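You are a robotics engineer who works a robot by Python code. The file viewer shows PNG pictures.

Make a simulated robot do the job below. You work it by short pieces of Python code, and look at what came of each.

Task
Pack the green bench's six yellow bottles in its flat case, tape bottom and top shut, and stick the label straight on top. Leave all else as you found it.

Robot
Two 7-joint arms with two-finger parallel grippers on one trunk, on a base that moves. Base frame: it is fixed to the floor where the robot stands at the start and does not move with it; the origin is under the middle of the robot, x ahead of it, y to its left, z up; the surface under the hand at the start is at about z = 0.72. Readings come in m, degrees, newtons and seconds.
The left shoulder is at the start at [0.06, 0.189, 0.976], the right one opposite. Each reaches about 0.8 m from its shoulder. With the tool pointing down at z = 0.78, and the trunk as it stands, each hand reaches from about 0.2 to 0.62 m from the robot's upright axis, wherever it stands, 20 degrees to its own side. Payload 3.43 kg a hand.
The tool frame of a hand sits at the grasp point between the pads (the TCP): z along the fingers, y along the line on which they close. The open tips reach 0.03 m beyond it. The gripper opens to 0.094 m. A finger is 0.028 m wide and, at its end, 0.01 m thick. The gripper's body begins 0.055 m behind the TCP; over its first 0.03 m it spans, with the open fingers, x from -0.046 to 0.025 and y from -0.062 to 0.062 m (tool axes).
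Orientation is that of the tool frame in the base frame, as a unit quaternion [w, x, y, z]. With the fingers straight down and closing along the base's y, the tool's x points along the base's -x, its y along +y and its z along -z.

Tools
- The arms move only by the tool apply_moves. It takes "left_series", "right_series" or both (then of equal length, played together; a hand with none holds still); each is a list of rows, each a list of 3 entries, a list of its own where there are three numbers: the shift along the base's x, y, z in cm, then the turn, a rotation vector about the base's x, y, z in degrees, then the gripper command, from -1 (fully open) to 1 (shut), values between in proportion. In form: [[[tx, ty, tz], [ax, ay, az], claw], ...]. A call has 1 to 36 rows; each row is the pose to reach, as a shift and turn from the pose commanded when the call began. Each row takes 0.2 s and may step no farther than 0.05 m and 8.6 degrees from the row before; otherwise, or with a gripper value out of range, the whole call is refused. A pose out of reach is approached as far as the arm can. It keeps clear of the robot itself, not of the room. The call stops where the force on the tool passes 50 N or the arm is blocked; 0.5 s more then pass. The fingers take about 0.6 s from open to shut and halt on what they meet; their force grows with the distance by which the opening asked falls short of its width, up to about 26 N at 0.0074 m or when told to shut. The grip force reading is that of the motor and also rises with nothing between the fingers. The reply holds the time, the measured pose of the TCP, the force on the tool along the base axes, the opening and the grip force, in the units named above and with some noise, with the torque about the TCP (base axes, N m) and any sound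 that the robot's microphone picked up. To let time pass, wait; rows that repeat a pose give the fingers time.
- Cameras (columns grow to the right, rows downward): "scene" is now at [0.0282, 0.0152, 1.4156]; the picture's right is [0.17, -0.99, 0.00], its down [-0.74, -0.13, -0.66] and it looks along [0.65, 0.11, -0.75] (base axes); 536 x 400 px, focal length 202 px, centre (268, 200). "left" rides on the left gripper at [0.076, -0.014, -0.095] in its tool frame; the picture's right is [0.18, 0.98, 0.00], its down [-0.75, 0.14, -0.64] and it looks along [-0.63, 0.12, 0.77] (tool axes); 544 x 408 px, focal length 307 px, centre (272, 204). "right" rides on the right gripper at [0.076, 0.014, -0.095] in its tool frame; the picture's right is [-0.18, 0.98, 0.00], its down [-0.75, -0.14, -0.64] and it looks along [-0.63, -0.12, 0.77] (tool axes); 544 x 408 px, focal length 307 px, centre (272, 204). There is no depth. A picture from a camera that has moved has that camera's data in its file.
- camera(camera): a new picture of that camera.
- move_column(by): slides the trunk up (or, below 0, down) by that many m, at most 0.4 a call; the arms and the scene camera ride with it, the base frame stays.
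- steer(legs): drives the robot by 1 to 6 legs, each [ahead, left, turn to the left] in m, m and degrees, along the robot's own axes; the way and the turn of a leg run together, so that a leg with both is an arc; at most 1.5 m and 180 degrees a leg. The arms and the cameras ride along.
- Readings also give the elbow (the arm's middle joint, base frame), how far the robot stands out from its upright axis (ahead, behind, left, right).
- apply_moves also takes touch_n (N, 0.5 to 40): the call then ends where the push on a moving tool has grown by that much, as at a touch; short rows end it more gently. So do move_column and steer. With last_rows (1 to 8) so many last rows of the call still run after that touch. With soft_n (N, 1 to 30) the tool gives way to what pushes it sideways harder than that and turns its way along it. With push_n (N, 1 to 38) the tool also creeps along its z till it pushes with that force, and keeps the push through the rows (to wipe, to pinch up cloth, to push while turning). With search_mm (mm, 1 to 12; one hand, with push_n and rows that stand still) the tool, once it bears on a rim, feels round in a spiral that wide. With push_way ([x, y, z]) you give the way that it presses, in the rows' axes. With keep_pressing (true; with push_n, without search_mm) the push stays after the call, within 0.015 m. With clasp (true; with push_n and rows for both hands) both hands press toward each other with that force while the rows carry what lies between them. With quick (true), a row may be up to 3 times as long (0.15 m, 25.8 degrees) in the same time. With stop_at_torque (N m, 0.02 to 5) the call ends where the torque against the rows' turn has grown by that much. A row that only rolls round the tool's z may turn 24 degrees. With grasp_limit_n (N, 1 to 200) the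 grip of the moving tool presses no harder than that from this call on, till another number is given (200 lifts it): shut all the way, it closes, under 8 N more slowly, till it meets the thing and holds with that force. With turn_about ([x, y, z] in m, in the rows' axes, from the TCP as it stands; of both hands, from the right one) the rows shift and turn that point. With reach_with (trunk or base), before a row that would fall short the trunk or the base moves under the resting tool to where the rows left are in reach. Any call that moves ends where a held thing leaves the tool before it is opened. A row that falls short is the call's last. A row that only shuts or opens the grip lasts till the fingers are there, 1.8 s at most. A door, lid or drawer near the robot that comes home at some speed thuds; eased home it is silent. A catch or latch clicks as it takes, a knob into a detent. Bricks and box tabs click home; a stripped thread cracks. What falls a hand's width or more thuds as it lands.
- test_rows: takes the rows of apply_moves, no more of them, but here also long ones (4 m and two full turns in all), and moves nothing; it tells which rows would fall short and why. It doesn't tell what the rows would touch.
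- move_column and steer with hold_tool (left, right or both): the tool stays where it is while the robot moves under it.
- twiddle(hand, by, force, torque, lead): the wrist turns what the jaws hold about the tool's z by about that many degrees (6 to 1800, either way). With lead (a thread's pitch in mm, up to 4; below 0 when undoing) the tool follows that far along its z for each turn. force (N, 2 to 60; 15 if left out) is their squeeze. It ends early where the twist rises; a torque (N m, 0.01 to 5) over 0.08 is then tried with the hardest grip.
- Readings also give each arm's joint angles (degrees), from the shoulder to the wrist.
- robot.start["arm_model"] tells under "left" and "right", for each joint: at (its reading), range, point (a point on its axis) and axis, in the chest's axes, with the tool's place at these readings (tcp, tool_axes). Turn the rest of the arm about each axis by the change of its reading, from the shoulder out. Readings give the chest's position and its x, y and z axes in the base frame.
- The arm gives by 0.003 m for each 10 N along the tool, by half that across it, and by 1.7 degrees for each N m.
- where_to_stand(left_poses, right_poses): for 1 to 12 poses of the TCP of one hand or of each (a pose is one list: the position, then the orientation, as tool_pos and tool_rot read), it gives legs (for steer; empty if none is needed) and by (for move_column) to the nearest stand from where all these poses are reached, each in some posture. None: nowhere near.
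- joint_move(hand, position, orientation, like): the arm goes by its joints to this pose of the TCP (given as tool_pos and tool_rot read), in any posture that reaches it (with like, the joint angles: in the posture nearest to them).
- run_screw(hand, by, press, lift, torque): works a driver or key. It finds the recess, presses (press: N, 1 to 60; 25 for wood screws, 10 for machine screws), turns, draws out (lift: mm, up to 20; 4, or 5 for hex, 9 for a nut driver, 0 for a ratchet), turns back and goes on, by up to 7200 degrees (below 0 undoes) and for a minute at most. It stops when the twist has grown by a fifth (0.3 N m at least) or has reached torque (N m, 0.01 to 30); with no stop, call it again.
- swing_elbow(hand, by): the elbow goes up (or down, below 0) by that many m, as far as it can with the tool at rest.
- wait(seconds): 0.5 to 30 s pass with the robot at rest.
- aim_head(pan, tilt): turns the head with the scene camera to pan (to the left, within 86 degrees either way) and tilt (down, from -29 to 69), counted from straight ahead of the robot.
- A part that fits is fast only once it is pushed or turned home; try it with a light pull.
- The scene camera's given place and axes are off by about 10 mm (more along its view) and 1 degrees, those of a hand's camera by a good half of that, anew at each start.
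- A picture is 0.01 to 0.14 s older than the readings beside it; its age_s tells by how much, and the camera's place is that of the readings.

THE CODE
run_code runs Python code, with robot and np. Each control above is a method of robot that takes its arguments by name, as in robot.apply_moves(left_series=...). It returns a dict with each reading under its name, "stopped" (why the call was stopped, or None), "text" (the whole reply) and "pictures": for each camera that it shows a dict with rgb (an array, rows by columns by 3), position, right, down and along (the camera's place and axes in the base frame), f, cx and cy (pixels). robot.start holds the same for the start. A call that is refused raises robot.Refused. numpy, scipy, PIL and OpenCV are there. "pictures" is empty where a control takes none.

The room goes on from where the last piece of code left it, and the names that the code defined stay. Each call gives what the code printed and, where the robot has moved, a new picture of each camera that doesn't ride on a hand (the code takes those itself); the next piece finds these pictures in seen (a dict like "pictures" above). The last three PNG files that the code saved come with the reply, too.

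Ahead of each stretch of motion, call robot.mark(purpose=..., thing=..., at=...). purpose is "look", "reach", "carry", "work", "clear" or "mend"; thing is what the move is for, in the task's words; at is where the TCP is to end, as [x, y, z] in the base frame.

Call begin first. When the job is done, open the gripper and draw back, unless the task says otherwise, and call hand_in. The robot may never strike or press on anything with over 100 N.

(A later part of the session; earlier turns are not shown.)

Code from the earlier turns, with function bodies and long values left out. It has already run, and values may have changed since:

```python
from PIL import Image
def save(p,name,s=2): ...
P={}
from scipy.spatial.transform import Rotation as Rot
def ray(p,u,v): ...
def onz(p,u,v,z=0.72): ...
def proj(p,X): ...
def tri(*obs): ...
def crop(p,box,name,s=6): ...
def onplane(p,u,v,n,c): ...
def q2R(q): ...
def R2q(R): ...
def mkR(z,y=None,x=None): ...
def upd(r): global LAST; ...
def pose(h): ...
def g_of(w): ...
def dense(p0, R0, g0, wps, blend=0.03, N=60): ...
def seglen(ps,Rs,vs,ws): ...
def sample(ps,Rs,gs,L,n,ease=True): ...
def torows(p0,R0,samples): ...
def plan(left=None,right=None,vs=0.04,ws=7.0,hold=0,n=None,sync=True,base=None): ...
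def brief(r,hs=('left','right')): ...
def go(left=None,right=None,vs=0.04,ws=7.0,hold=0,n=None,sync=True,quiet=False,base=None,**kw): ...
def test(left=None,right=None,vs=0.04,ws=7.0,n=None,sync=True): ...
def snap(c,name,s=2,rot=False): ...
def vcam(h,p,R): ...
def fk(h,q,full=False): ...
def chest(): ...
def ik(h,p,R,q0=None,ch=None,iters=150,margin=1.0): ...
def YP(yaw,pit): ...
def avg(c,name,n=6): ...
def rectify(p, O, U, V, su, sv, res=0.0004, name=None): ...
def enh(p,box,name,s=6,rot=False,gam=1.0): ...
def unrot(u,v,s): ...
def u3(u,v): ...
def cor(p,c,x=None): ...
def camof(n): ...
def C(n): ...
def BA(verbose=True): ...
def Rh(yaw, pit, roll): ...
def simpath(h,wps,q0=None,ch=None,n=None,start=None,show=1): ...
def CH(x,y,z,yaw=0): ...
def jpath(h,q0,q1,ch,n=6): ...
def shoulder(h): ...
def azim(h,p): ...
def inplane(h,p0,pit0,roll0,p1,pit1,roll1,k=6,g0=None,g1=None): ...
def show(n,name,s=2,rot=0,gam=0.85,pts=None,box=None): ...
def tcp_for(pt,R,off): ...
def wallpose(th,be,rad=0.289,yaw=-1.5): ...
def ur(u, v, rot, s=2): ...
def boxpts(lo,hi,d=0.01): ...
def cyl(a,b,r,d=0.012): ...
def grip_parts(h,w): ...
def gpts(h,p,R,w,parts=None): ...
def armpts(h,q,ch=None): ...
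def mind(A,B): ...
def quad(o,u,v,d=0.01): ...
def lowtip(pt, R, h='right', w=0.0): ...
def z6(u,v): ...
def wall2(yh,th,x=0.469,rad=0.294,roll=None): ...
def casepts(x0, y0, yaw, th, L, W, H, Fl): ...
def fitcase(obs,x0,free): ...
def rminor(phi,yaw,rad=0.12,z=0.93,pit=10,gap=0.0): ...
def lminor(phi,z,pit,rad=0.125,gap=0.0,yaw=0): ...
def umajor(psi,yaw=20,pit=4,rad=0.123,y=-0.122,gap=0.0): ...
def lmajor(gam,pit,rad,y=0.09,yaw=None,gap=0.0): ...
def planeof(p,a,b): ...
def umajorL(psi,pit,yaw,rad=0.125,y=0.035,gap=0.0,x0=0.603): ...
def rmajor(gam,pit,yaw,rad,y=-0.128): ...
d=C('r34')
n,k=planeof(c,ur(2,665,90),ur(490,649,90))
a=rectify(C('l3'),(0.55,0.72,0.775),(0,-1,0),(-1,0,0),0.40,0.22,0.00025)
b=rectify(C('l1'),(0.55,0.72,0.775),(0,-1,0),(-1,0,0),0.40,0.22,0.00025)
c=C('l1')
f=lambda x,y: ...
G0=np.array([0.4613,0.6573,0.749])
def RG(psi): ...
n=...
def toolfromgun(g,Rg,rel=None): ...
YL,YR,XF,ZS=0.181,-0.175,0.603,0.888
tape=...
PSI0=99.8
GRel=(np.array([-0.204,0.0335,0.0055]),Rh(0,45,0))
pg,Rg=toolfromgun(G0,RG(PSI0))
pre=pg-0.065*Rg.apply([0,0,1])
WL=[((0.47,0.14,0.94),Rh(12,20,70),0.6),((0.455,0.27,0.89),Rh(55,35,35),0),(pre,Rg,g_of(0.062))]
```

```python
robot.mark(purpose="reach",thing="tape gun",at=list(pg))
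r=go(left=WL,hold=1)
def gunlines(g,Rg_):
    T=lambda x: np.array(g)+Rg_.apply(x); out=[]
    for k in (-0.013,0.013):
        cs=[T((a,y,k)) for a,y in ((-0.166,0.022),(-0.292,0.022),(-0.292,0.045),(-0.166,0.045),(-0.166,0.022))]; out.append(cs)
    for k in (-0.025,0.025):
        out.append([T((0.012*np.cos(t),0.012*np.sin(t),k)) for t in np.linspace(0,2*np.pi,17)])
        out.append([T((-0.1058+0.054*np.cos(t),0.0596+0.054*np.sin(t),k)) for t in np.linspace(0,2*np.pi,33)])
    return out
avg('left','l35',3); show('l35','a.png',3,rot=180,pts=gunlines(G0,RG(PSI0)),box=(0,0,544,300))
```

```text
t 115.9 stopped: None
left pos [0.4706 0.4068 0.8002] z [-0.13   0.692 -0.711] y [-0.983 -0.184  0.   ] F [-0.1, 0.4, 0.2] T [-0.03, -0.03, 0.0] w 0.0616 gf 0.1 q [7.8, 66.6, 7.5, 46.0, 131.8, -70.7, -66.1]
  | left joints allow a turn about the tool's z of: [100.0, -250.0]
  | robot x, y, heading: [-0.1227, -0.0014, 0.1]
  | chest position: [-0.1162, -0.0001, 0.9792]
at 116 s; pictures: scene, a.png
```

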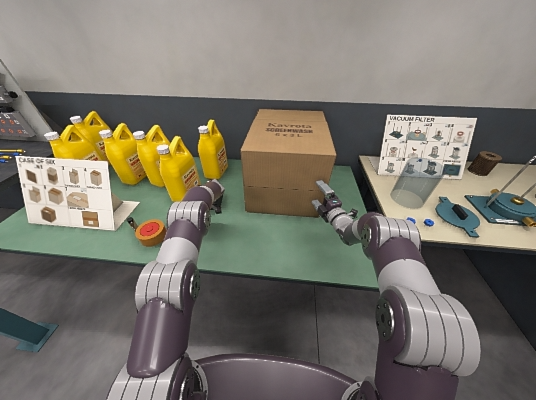

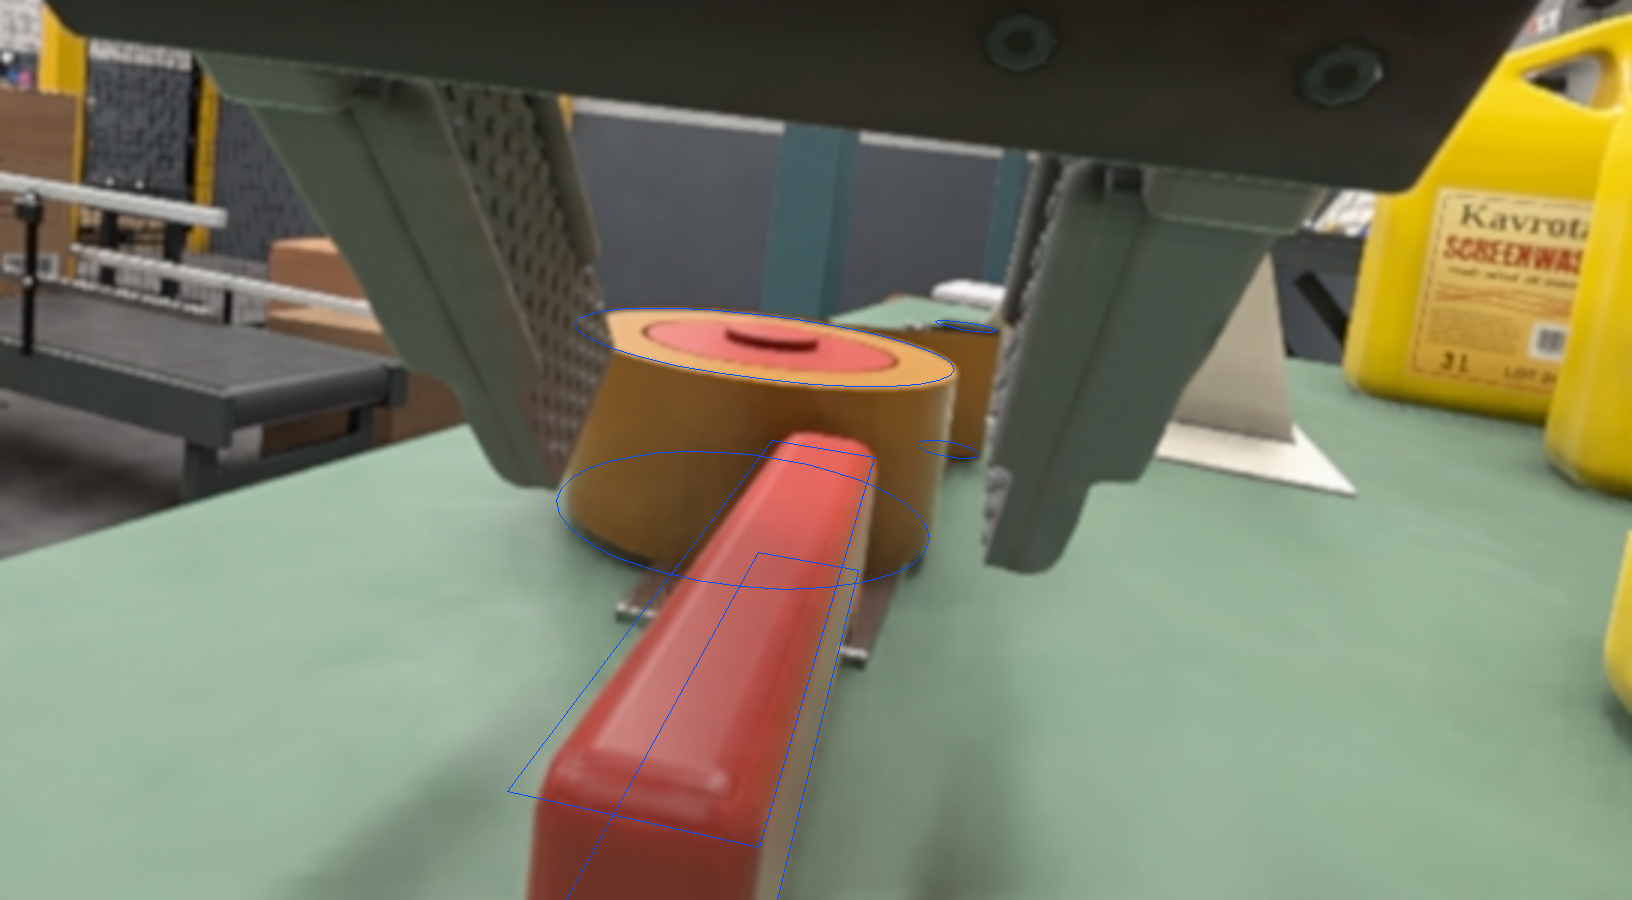

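```python
r=go(left=[(pg+[0.0005,0,0.001],Rg,g_of(0.05))],vs=0.016,hold=1)
if not r['stopped']:
    r=go(left=[(None,None,1)],n=1,hold=1)
    pl,Rl=pose('left'); GRel_pick=(RG(PSI0).inv().apply(pl-G0),RG(PSI0).inv()*Rl); PICK=(pl.copy(),Rl); print(GRel_pick[0],(GRel_pick[1]*Rh(0,45,0).inv()).as_rotvec(degrees=True))
    avg('left','l36',2)
    robot.mark(purpose="carry",thing="tape gun",at=list(pl+[0,0,0.06]))
    r=go(left=[(pl+[0,0,0.06],Rl)],vs=0.02,hold=3)
    avg('left','l37',2); show('l36','a.png',2,rot=180); show('l37','b.png',2,rot=180)
```

```text
t 117.2 stopped: None
left pos [0.4622 0.4495 0.7574] z [-0.113  0.702 -0.703] y [-0.987 -0.16  -0.001] F [-0.4, -0.1, 0.0] T [-0.02, 0.0, -0.01] w 0.0498 gf 0.0 q [12.2, 71.0, 8.8, 44.4, 128.4, -64.6, -65.7]
  | left joints allow a turn about the tool's z of: [100.0, -250.0]
  | robot x, y, heading: [-0.1227, -0.0014, 0.1]
  | chest position: [-0.1164, -0.0002, 0.9792]
t 118.0 stopped: None
left pos [0.4626 0.4497 0.7569] z [-0.114  0.701 -0.704] y [-0.987 -0.161  0.   ] F [-0.8, -0.2, -0.4] T [0.01, 0.02, 0.02] w 0.0263 gf 25.9 q [12.2, 71.4, 8.5, 44.0, 128.5, -64.9, -66.1]
  | left joints allow a turn about the tool's z of: [100.0, -250.0]
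  | robot x, y, heading: [-0.1227, -0.0014, 0.1]
  | chest position: [-0.1164, -0.0002, 0.9792]
[-0.2048  0.0341  0.0079] [ 0.018  -0.2351 -0.5637]
t 119.3 stopped: None
left pos [0.4637 0.45   0.816 ] z [-0.11   0.698 -0.708] y [-0.987 -0.159 -0.003] F [0.0, 0.1, -4.2] T [-0.36, -0.15, -0.01] w 0.0263 gf 25.9 q [12.2, 63.4, 8.0, 48.6, 130.0, -67.0, -69.3]
  | left joints allow a turn about the tool's z of: [100.0, -250.0]
  | robot x, y, heading: [-0.1227, -0.0014, 0.1]
  | chest position: [-0.117, -0.0008, 0.9795]
at 119 s; pictures: scene, a.png, b.png
```

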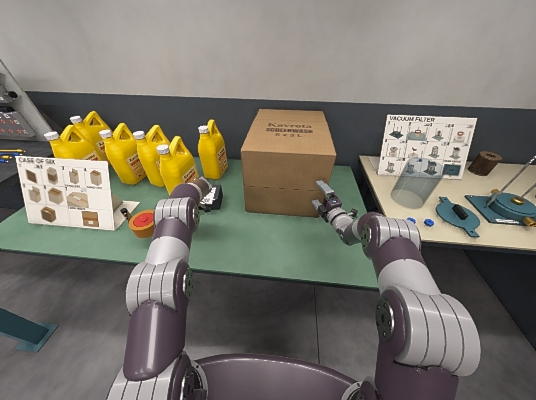

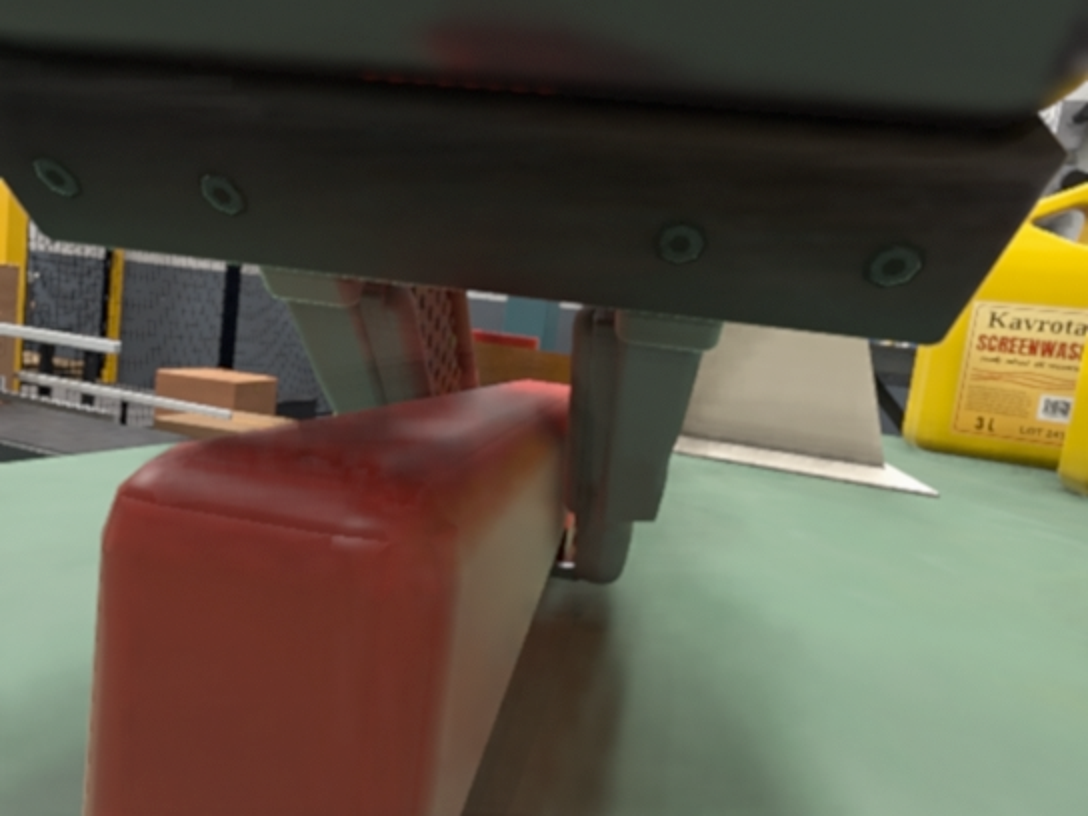

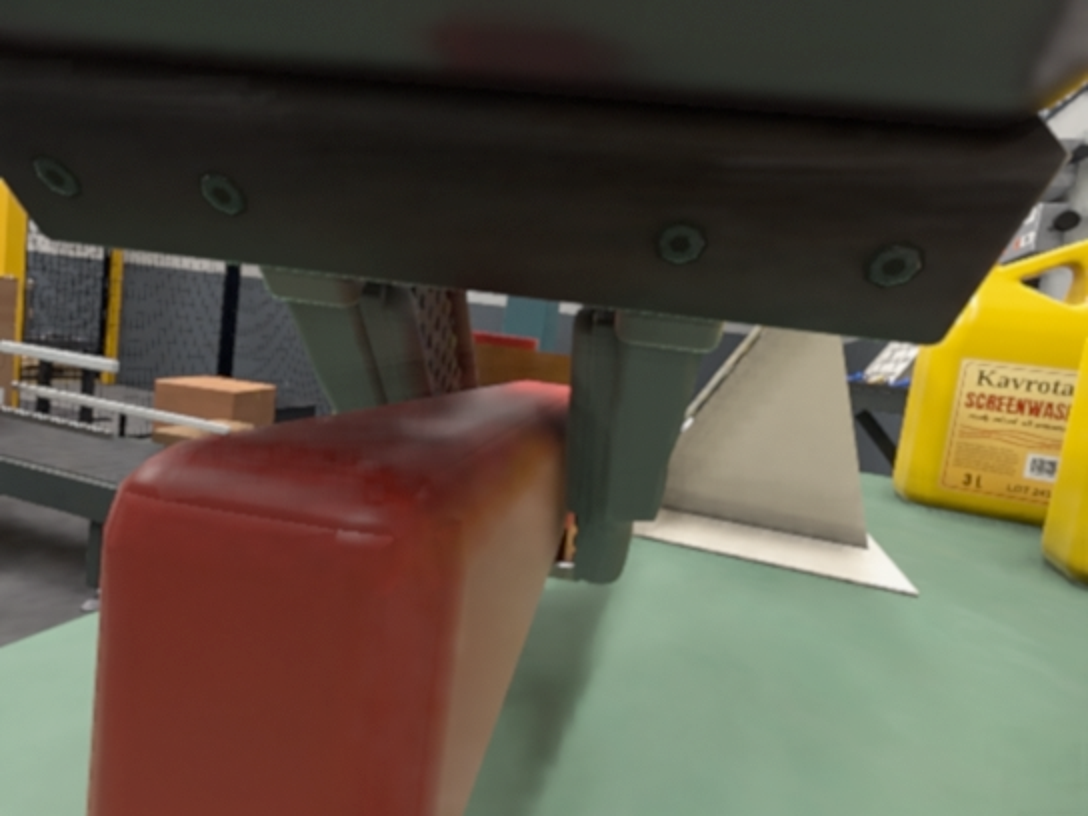

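```python
GRel=(GRel_pick[0].copy(),GRel_pick[1])
def gunpose(h='left'):
    p,R=pose(h); Rg=R*GRel[1].inv(); return p-Rg.apply(GRel[0]),Rg
def GW(g,psi): return toolfromgun(g,RG(psi))
def GT(p,psi): return np.array(p,float),RG(psi)*GRel[1]
WL=[GT((0.40,0.44,0.835),80),GT((0.31,0.44,0.835),45),GT((0.25,0.45,0.82),10)]
test(left=WL)
robot.mark(purpose="carry",thing="tape gun",at=[0.367,0.24,0.91])
r=go(left=WL)
r=upd(robot.move_column(by=0.085,hold_tool='right')); brief(r)
r=upd(robot.steer(legs=[[0.115,-0.21,0]],hold_tool='right')); brief(r)
r=upd(robot.aim_head(pan=15,tilt=50))
print(gunpose()[0])
avg('right','r38',2); show('r38','b.png',2,rot=-90)
```

```text
13 rows: every row is in reach
t 122.4 stopped: None
left pos [0.2494 0.4496 0.8192] z [ 0.694  0.121 -0.71 ] y [-0.168  0.986  0.004] F [-0.6, -0.6, -4.4] T [-0.11, 0.28, -0.01] w 0.0263 gf 26.6 q [55.1, 3.7, 50.3, 105.3, -66.8, -33.0, 27.1]
  | left joints allow a turn about the tool's z of: [220.0, -160.0]
  | robot x, y, heading: [-0.1227, -0.0014, 0.1]
  | chest position: [-0.1178, -0.0003, 0.9821]
t 124.2 stopped: None
left pos [0.2485 0.4492 0.9046] z [ 0.703  0.119 -0.701] y [-0.168  0.986 -0.001] F [-0.7, 0.2, -3.8] T [-0.15, 0.35, 0.01] w 0.0263 gf 26.4 q [55.6, 5.6, 45.8, 108.6, -66.4, -34.2, 26.3]
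right pos [ 0.5696 -0.1442  0.8838] z [0.907 0.421 0.006] y [ 0.003  0.008 -1.   ] F [-5.5, 0.1, 0.6] T [0.06, 0.03, -0.03] w 0.0939 gf 0.0 q [5.5, 53.4, 42.7, 54.6, -33.8, -65.4, -73.9]
  | robot x, y, heading: [-0.1227, -0.0014, 0.1]
  | chest position: [-0.1183, 0.0002, 1.0592]
t 129.5 stopped: None
left pos [0.3623 0.2406 0.9045] z [ 0.704  0.118 -0.7  ] y [-0.169  0.986 -0.004] F [0.2, -0.1, -4.1] T [-0.14, 0.37, 0.01] w 0.0263 gf 25.9 q [55.6, 5.5, 45.7, 108.6, -66.5, -34.2, 26.5]
right pos [ 0.5697 -0.1444  0.8865] z [0.906 0.423 0.005] y [ 0.005  0.002 -1.   ] F [-5.3, 0.4, -0.2] T [0.01, 0.01, 0.03] w 0.0939 gf 0.0 q [-27.1, 39.7, 55.3, 68.2, 2.1, -73.6, -90.5]
  | robot x, y, heading: [-0.0074, -0.2126, 0.1]
  | chest position: [-0.0032, -0.2091, 1.0622]
[0.57   0.2432 0.8974]
at 131 s; pictures: scene, b.png
```

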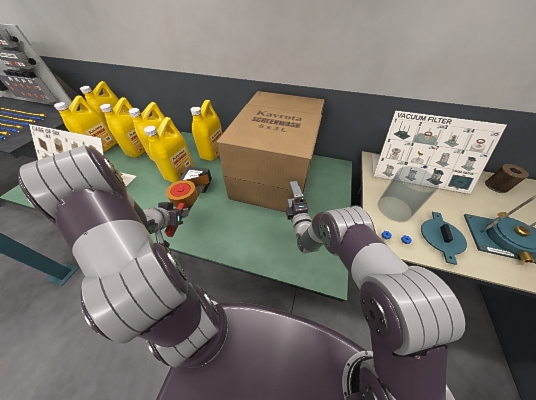

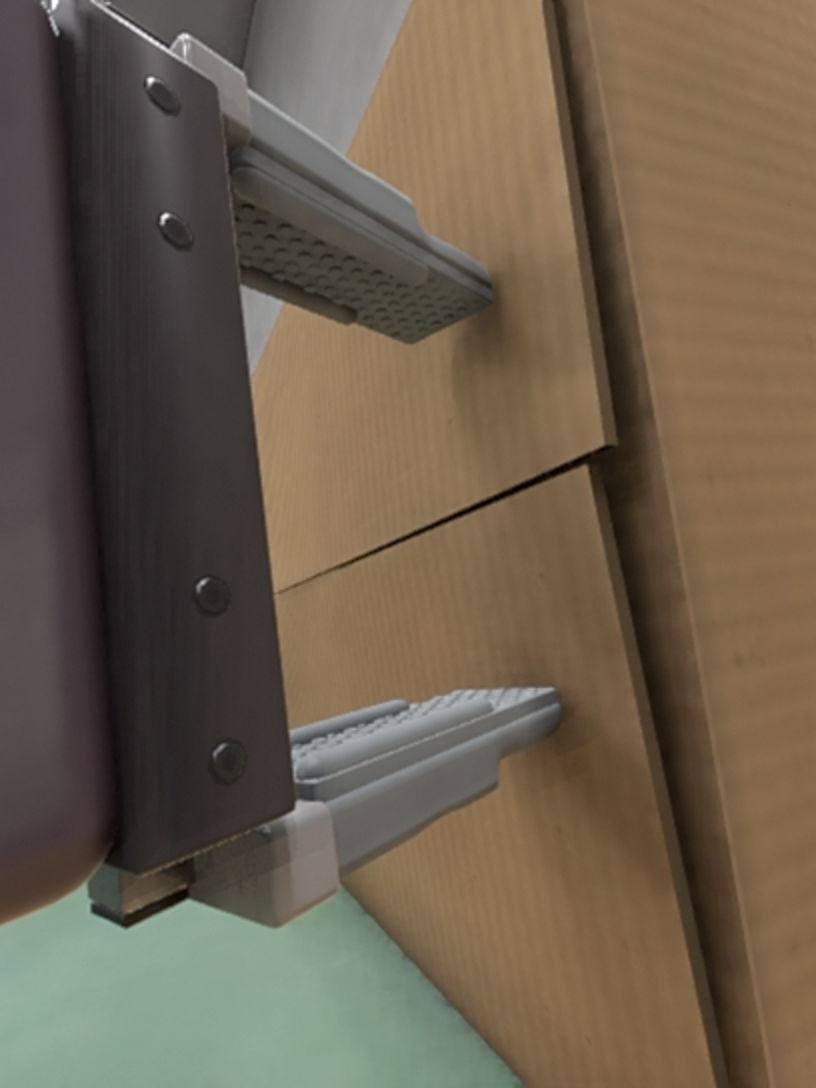

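```python
avg('scene','s38',4); avg('left','l38',3)
g,Rg=gunpose()
face=[[(0.606,0.182,0.72),(0.606,0.176,1.052),(0.606,-0.179,1.052),(0.606,-0.173,0.72),(0.606,0.182,0.72)],[(0.601,0.179,0.888),(0.601,-0.17,0.888)]]
show('s38','a.png',8,pts=gunlines(g,Rg)+face,box=(140,130,330,260))
show('l38','b.png',2,rot=180,pts=gunlines(g,Rg)+face)
```

```text
at 131 s; pictures: a.png, b.png
```

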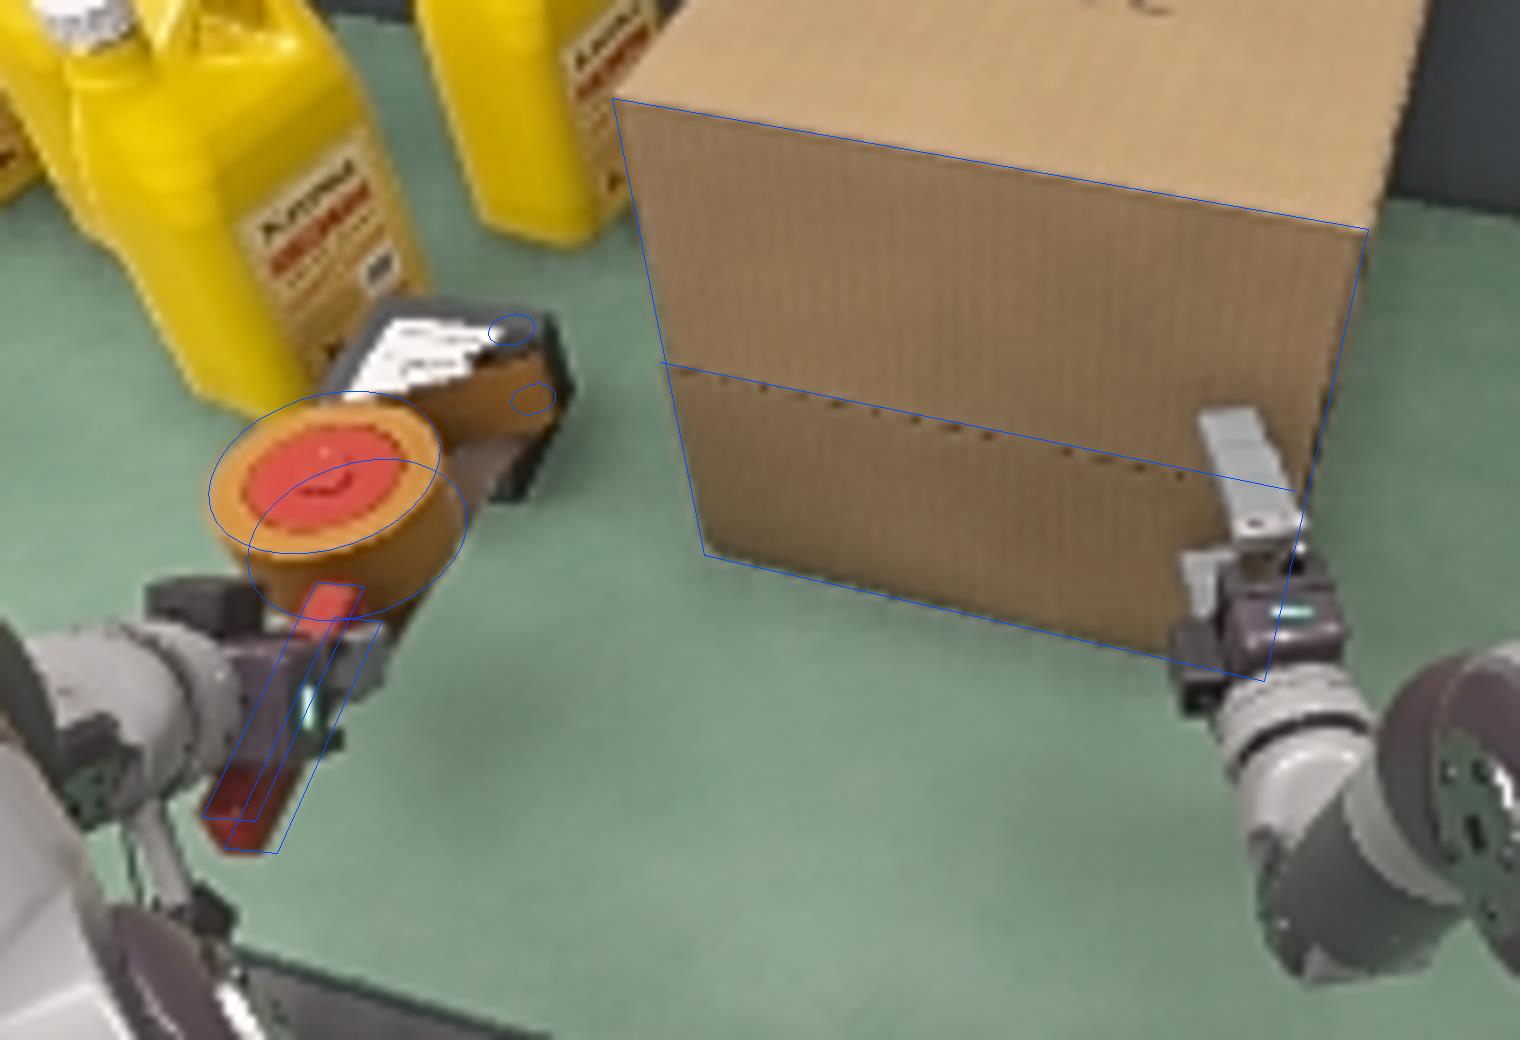

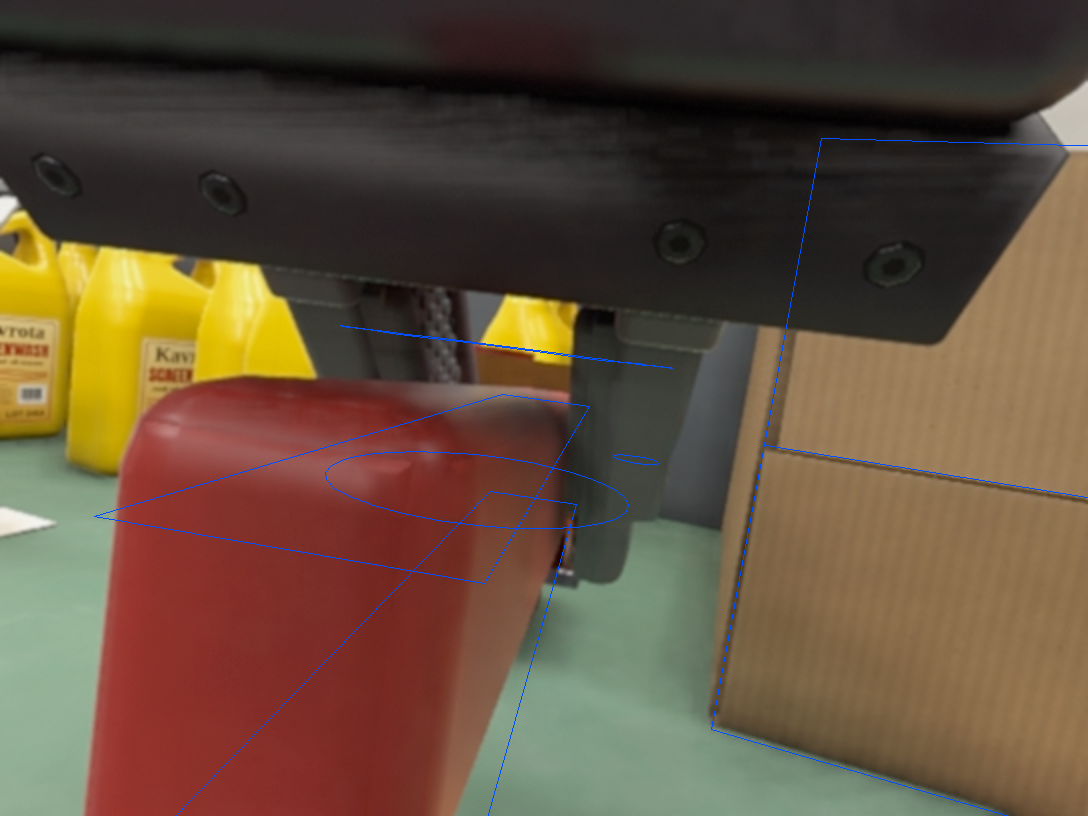

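```python
def redmask(p):
    a=p['rgb'].astype(float); return (a[...,0]-np.maximum(a[...,1],a[...,2]))/(a[...,0]+10)
def handle_top(p,cols=(430,440,450)):
    m=redmask(p); out=[]
    for u in cols:
        col=m[60:300,u]; k=np.argmax(col<0.12); out.append(60+k)
    return np.array(out)
for n in ('l36','l37','l38'): print(n,handle_top(P[n]))
PIV=np.array([-0.008,0,0.0])
def rel_droop(dr):
    # gun rotated nose-down by dr about the pads; returns the tool's pose in the gun's frame
    Rd_=Rot.from_euler('y',-dr,degrees=True); piv=GRel_pick[0]+PIV
    return piv+Rd_.apply(GRel_pick[0]-piv),Rd_*GRel_pick[1]
def endrow(dr):
    t,R=rel_droop(dr); cT=C('lT'); th=np.linspace(0,np.pi/2,8)
    pts=[np.array([-0.292+0.005-0.005*np.cos(a),0.038,0.010+0.005*np.sin(a)]) for a in th]+[np.array([-0.2,0.038,0.015])]
    uv=np.array([proj(cT,R.inv().apply(x-t)) for x in pts[:-1]]); return uv[np.argmax(uv[:,1])]
for dr in (0,1,2,3,4,5,7,10): print(dr,endrow(dr).round(1))
r=robot.camera(camera='left'); print(handle_top(r['pictures']['left']))
show('l36','a.png',3,rot=180,box=(240,100,520,260)); show('l38','b.png',3,rot=180,box=(240,100,520,260))
```

```text
l36 [199 200 202]
l37 [192 193 195]
l38 [251 280 267]
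0 [413.2 170.3]
1 [411.7 180.7]
2 [410.1 191.1]
3 [408.4 201.4]
4 [406.6 211.7]
5 [404.7 221.9]
7 [405.6 242.6]
10 [398.7 273.1]
[253 280 267]
at 131 s; pictures: a.png, b.png
```

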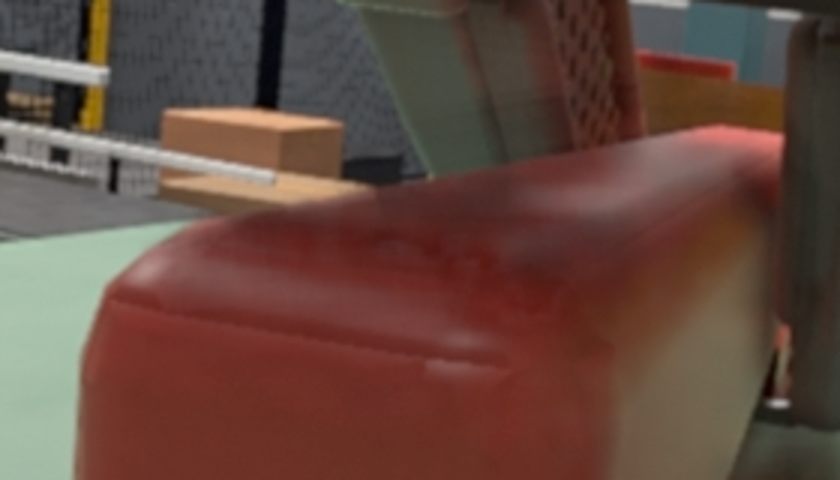

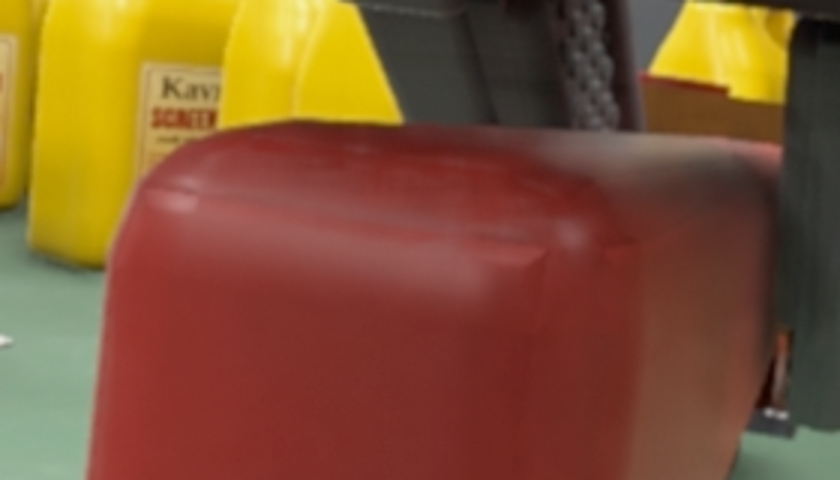

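```python
GRel=rel_droop(3.9)
YL,XF,ZS=0.179,0.606,0.888
pr,Rr=pose('right')
WL=[GW((0.62,0.22,ZS+0.001),7),GW((XF+0.06,YL+0.024,ZS+0.001),6),GW((XF+0.06,YL+0.007,ZS+0.001),6)]
robot.mark(purpose="work",thing="tape gun on the case's bottom",at=list(WL[-1][0]))
r=go(left=WL[:2],right=[(pr+[0.002,0,0],Rr),(pr+[0.0045,0,0],Rr)],vs=0.025)
print(gunpose()[0])
r=go(left=WL[2:],vs=0.005,hold=2); brief(r,['right']); print(gunpose()[0])
avg('scene','s39',3); avg('left','l39',2)
g,Rg=gunpose(); show('s39','a.png',8,pts=gunlines(g,Rg)+face,box=(170,130,330,260)); show('l39','b.png',2,rot=180)
```

```text
t 132.6 stopped: None
left pos [0.459  0.2139 0.8981] z [ 0.75   0.069 -0.658] y [-0.095  0.995 -0.004] F [-0.8, -0.5, -3.4] T [-0.13, 0.36, -0.02] w 0.0263 gf 26.3 q [41.4, 13.5, 45.5, 97.3, -56.3, -32.3, 26.5]
right pos [ 0.5716 -0.1431  0.8864] z [0.907 0.422 0.004] y [ 0.004  0.001 -1.   ] F [-5.8, -1.6, 0.8] T [0.01, -0.02, -0.07] w 0.0939 gf 0.0 q [-26.9, 40.0, 55.1, 67.8, 2.1, -73.3, -90.4]
  | left joints allow a turn about the tool's z of: [230.0, -150.0]
  | right joints allow a turn about the tool's z of: [260.0, -80.0]
  | robot x, y, heading: [-0.0074, -0.2124, 0.1]
  | chest position: [-0.004, -0.2091, 1.0615]
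[0.6662 0.2014 0.8888]
t 133.9 stopped: None
left pos [0.4585 0.2008 0.8971] z [ 0.755  0.094 -0.649] y [-0.121  0.993  0.004] F [-0.8, 2.5, -4.0] T [-0.09, 0.22, 0.65] w 0.0263 gf 26.3 q [39.0, 10.5, 48.8, 98.2, -49.3, -32.1, 22.0]
  | left joints allow a turn about the tool's z of: [230.0, -160.0]
  | robot x, y, heading: [-0.0074, -0.2124, 0.1]
  | chest position: [-0.004, -0.2088, 1.0615]
t 133.9 stopped: None
right pos [ 0.5717 -0.1431  0.8864] z [0.907 0.422 0.004] y [ 0.004  0.001 -1.   ] F [-5.4, -1.7, 0.1] T [0.02, -0.03, -0.02] w 0.0939 gf 0.1 q [-26.9, 40.0, 55.1, 67.8, 2.1, -73.3, -90.4]
  | left joints allow a turn about the tool's z of: [230.0, -160.0]
  | robot x, y, heading: [-0.0074, -0.2124, 0.1]
  | chest position: [-0.004, -0.2088, 1.0615]
[0.6661 0.1937 0.89  ]
at 134 s; pictures: scene, a.png, b.png
```

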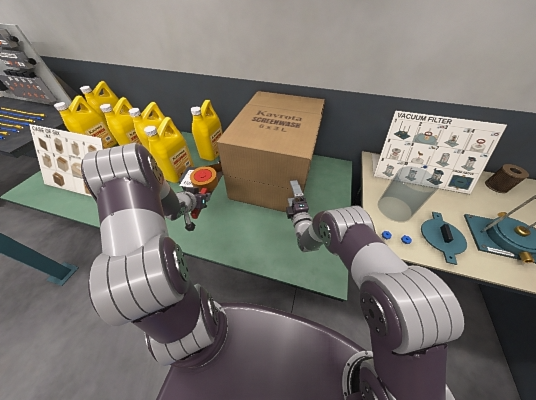

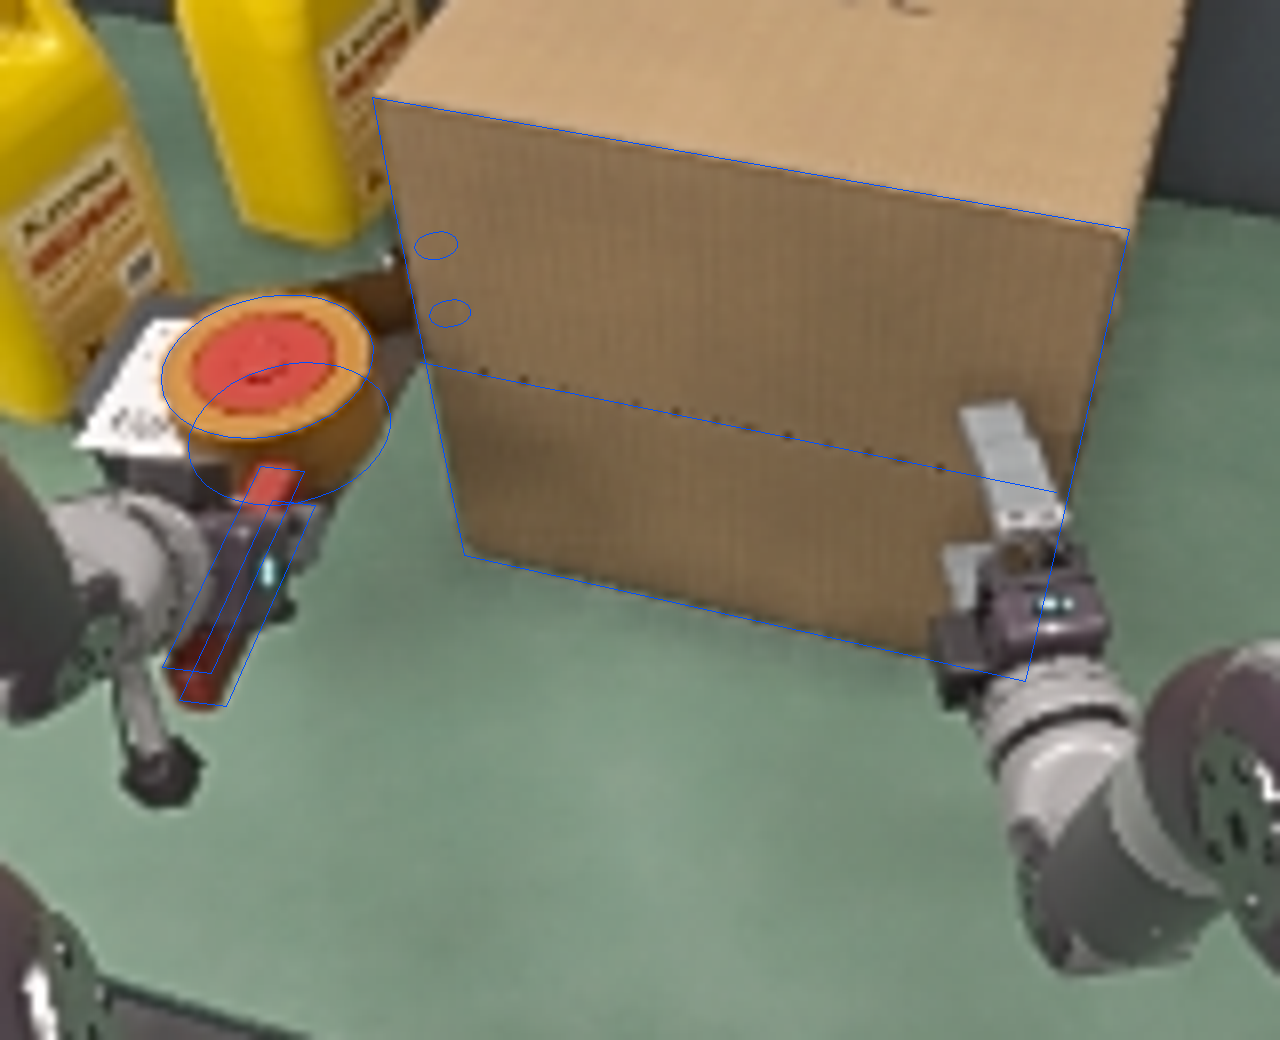

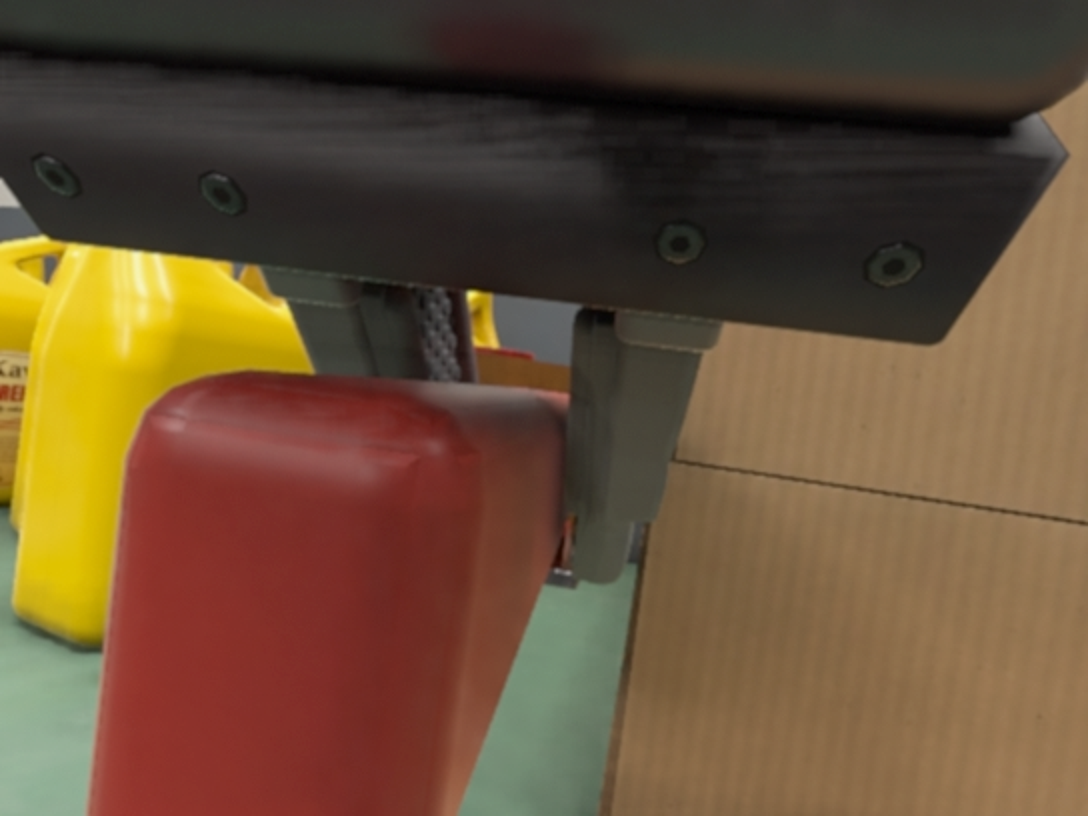

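```python
CMD={'left':WL[-1][:2]}
def goc(h,wps,**kw):
    r=go(**{h:wps},base={h:CMD[h]},**kw)
    CMD[h]=(np.array(wps[-1][0]),wps[-1][1]) if not r['stopped'] else pose(h)
    return r
GRel=rel_droop(4.1); Z=ZS
r=goc('left',[GW((XF+0.004,YL+0.007,Z),6)],vs=0.012); brief(r,['right'])
r=goc('left',[GW((XF-0.005,YL+0.006,Z),6),GW((XF-0.011,YL+0.0,Z),7),GW((XF-0.0125,YL-0.008,Z),8),GW((XF-0.012,YL-0.045,Z),10)],vs=0.008,hold=1); brief(r,['right']); print(gunpose()[0])
avg('scene','s40',3); avg('right','r40',2)
g,Rg=gunpose(); show('s40','a.png',8,box=(170,130,330,260)); show('r40','b.png',3,rot=-90,box=(120,120,420,300))
```

```text
t 135.3 stopped: None
left pos [0.4022 0.1999 0.8966] z [ 0.755  0.091 -0.649] y [-0.116  0.993  0.004] F [-0.8, 3.1, -4.0] T [-0.07, 0.29, 0.65] w 0.0264 gf 26.6 q [46.3, 4.6, 51.5, 106.3, -53.1, -37.3, 18.0]
  | left joints allow a turn about the tool's z of: [210.0, -160.0]
  | robot x, y, heading: [-0.0074, -0.2124, 0.1]
  | chest position: [-0.0044, -0.2088, 1.0615]
t 135.3 stopped: None
right pos [ 0.5717 -0.1431  0.8864] z [0.907 0.422 0.004] y [ 0.004  0.001 -1.   ] F [-6.2, -1.0, 1.1] T [-0.02, -0.01, -0.03] w 0.0939 gf 0.1 q [-26.8, 40.0, 55.0, 67.8, 2.1, -73.2, -90.4]
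  | left joints allow a turn about the tool's z of: [210.0, -160.0]
  | robot x, y, heading: [-0.0074, -0.2124, 0.1]
  | chest position: [-0.0044, -0.2088, 1.0615]
t 138.1 stopped: None
left pos [0.3853 0.1315 0.8963] z [ 0.751  0.128 -0.648] y [-0.163  0.987  0.006] F [-0.5, 0.5, -4.8] T [-0.14, 0.33, 0.0] w 0.0263 gf 25.6 q [35.7, -5.5, 58.7, 116.1, -31.2, -40.3, 6.8]
  | left joints allow a turn about the tool's z of: [180.0, -170.0]
  | robot x, y, heading: [-0.0074, -0.2124, 0.1]
  | chest position: [-0.0036, -0.2102, 1.0635]
t 138.1 stopped: None
right pos [ 0.5719 -0.1431  0.8864] z [0.907 0.422 0.004] y [ 0.004  0.001 -1.   ] F [-6.0, -1.0, -0.4] T [0.0, -0.03, -0.01] w 0.0939 gf 0.1 q [-26.9, 40.5, 55.0, 67.4, 2.1, -73.3, -90.4]
  | left joints allow a turn about the tool's z of: [180.0, -170.0]
  | robot x, y, heading: [-0.0074, -0.2124, 0.1]
  | chest position: [-0.0036, -0.2102, 1.0635]
[0.5929 0.1334 0.8887]
at 138 s; pictures: scene, a.png, b.png
```

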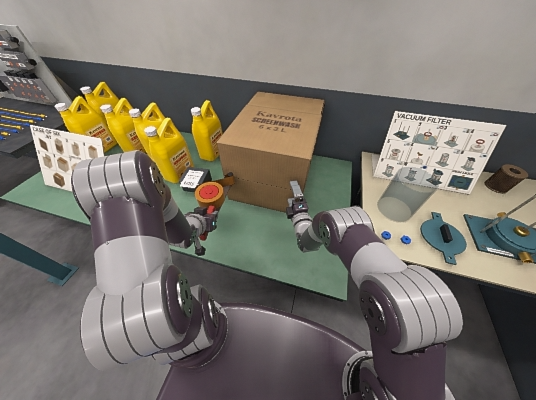

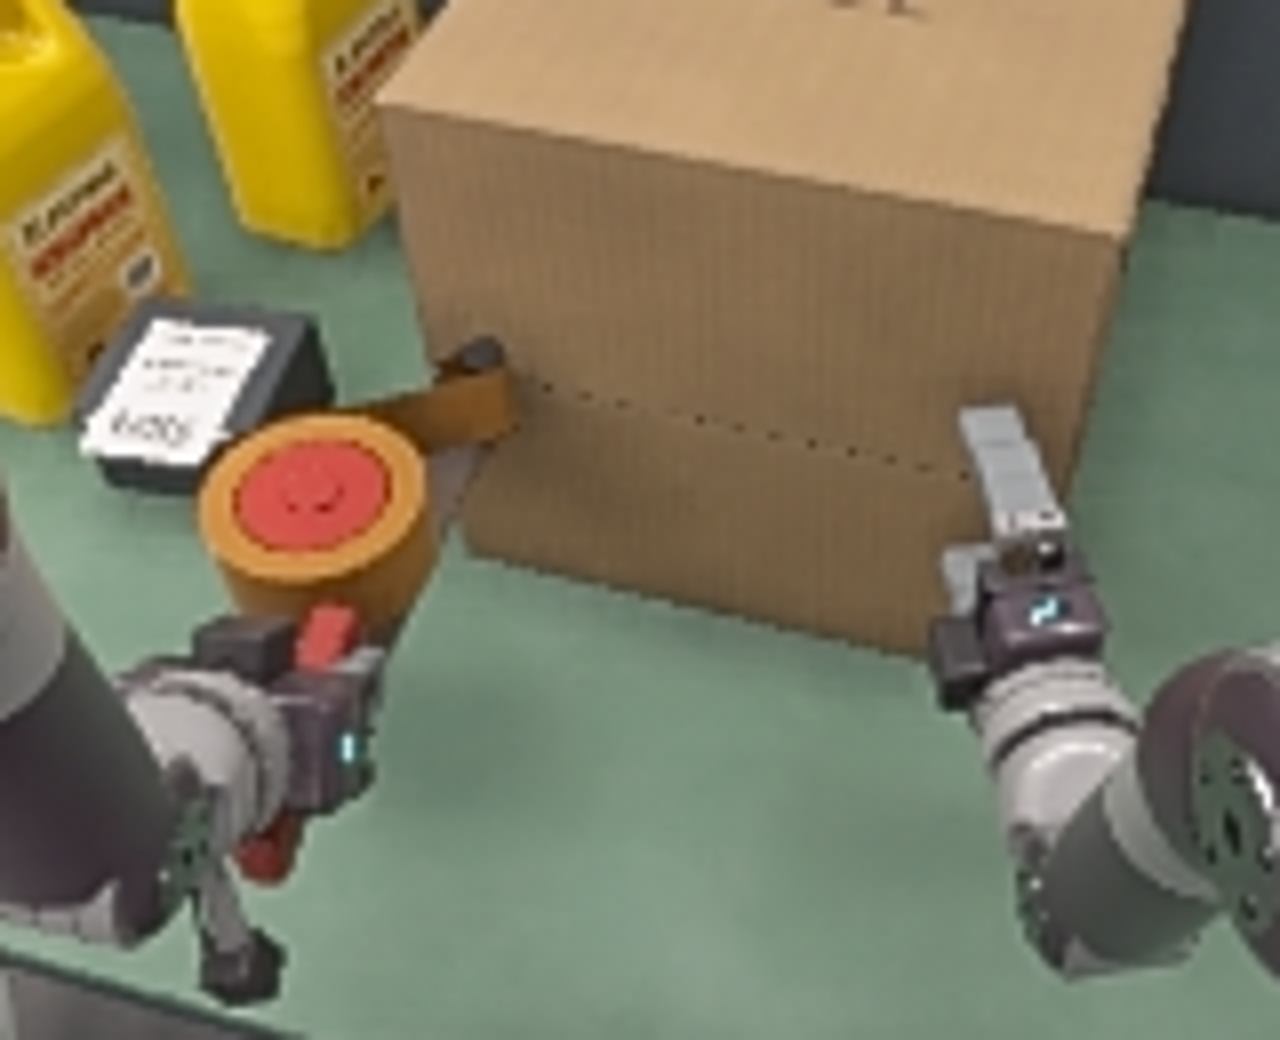

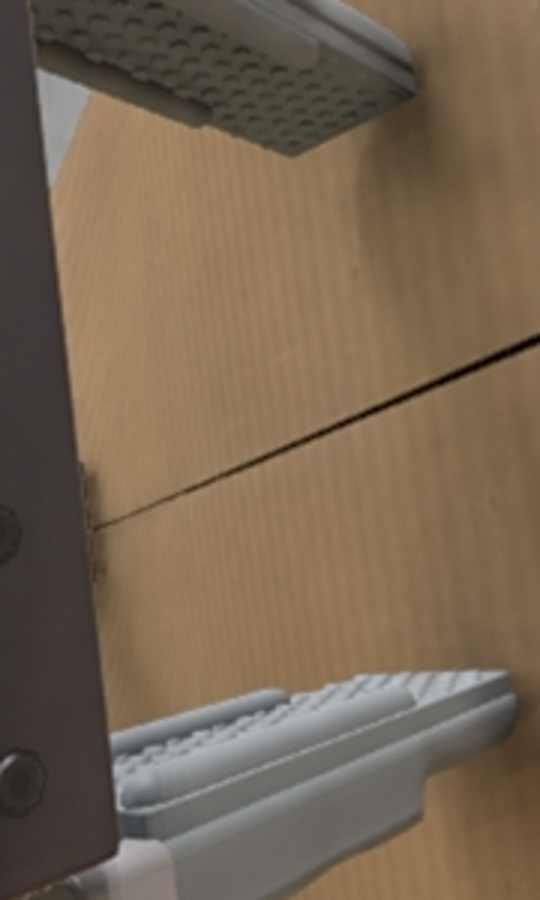

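```python
GRel=rel_droop(4.6)
WL=[GW((XF-0.022,YL-0.03,Z),8),GW((XF-0.02,YL+0.03,Z),-5),GW((XF+0.03,YL+0.04,Z),-25),GW((XF+0.058,YL+0.028,Z),-35)]
test(left=WL+[GW((XF+0.058,YL,Z),-35)])
robot.mark(purpose="mend",thing="tape gun on the case's bottom",at=list(WL[-1][0]))
r=go(left=WL,vs=0.025,ws=6,hold=1); CMD['left']=pose('left'); print(gunpose()[0])
avg('scene','s41',3); avg('left','l41',2)
g,Rg=gunpose(); show('s41','a.png',8,box=(150,120,310,250),pts=gunlines(g,Rg)); show('l41','b.png',2,rot=180,pts=face)
```

```text
9 rows: every row is in reach
t 141.1 stopped: None
left pos [0.5153 0.3526 0.8966] z [ 0.627 -0.438 -0.644] y [0.577 0.817 0.006] F [-0.5, 0.3, -3.8] T [0.12, 0.36, -0.05] w 0.0263 gf 25.8 q [54.3, 71.2, 3.1, 42.9, -126.6, -72.3, 68.3]
  | left joints allow a turn about the tool's z of: [250.0, -100.0]
  | robot x, y, heading: [-0.0074, -0.2124, 0.1]
  | chest position: [-0.0031, -0.2071, 1.0634]
[0.6643 0.208  0.8881]
at 141 s; pictures: scene, a.png, b.png
```

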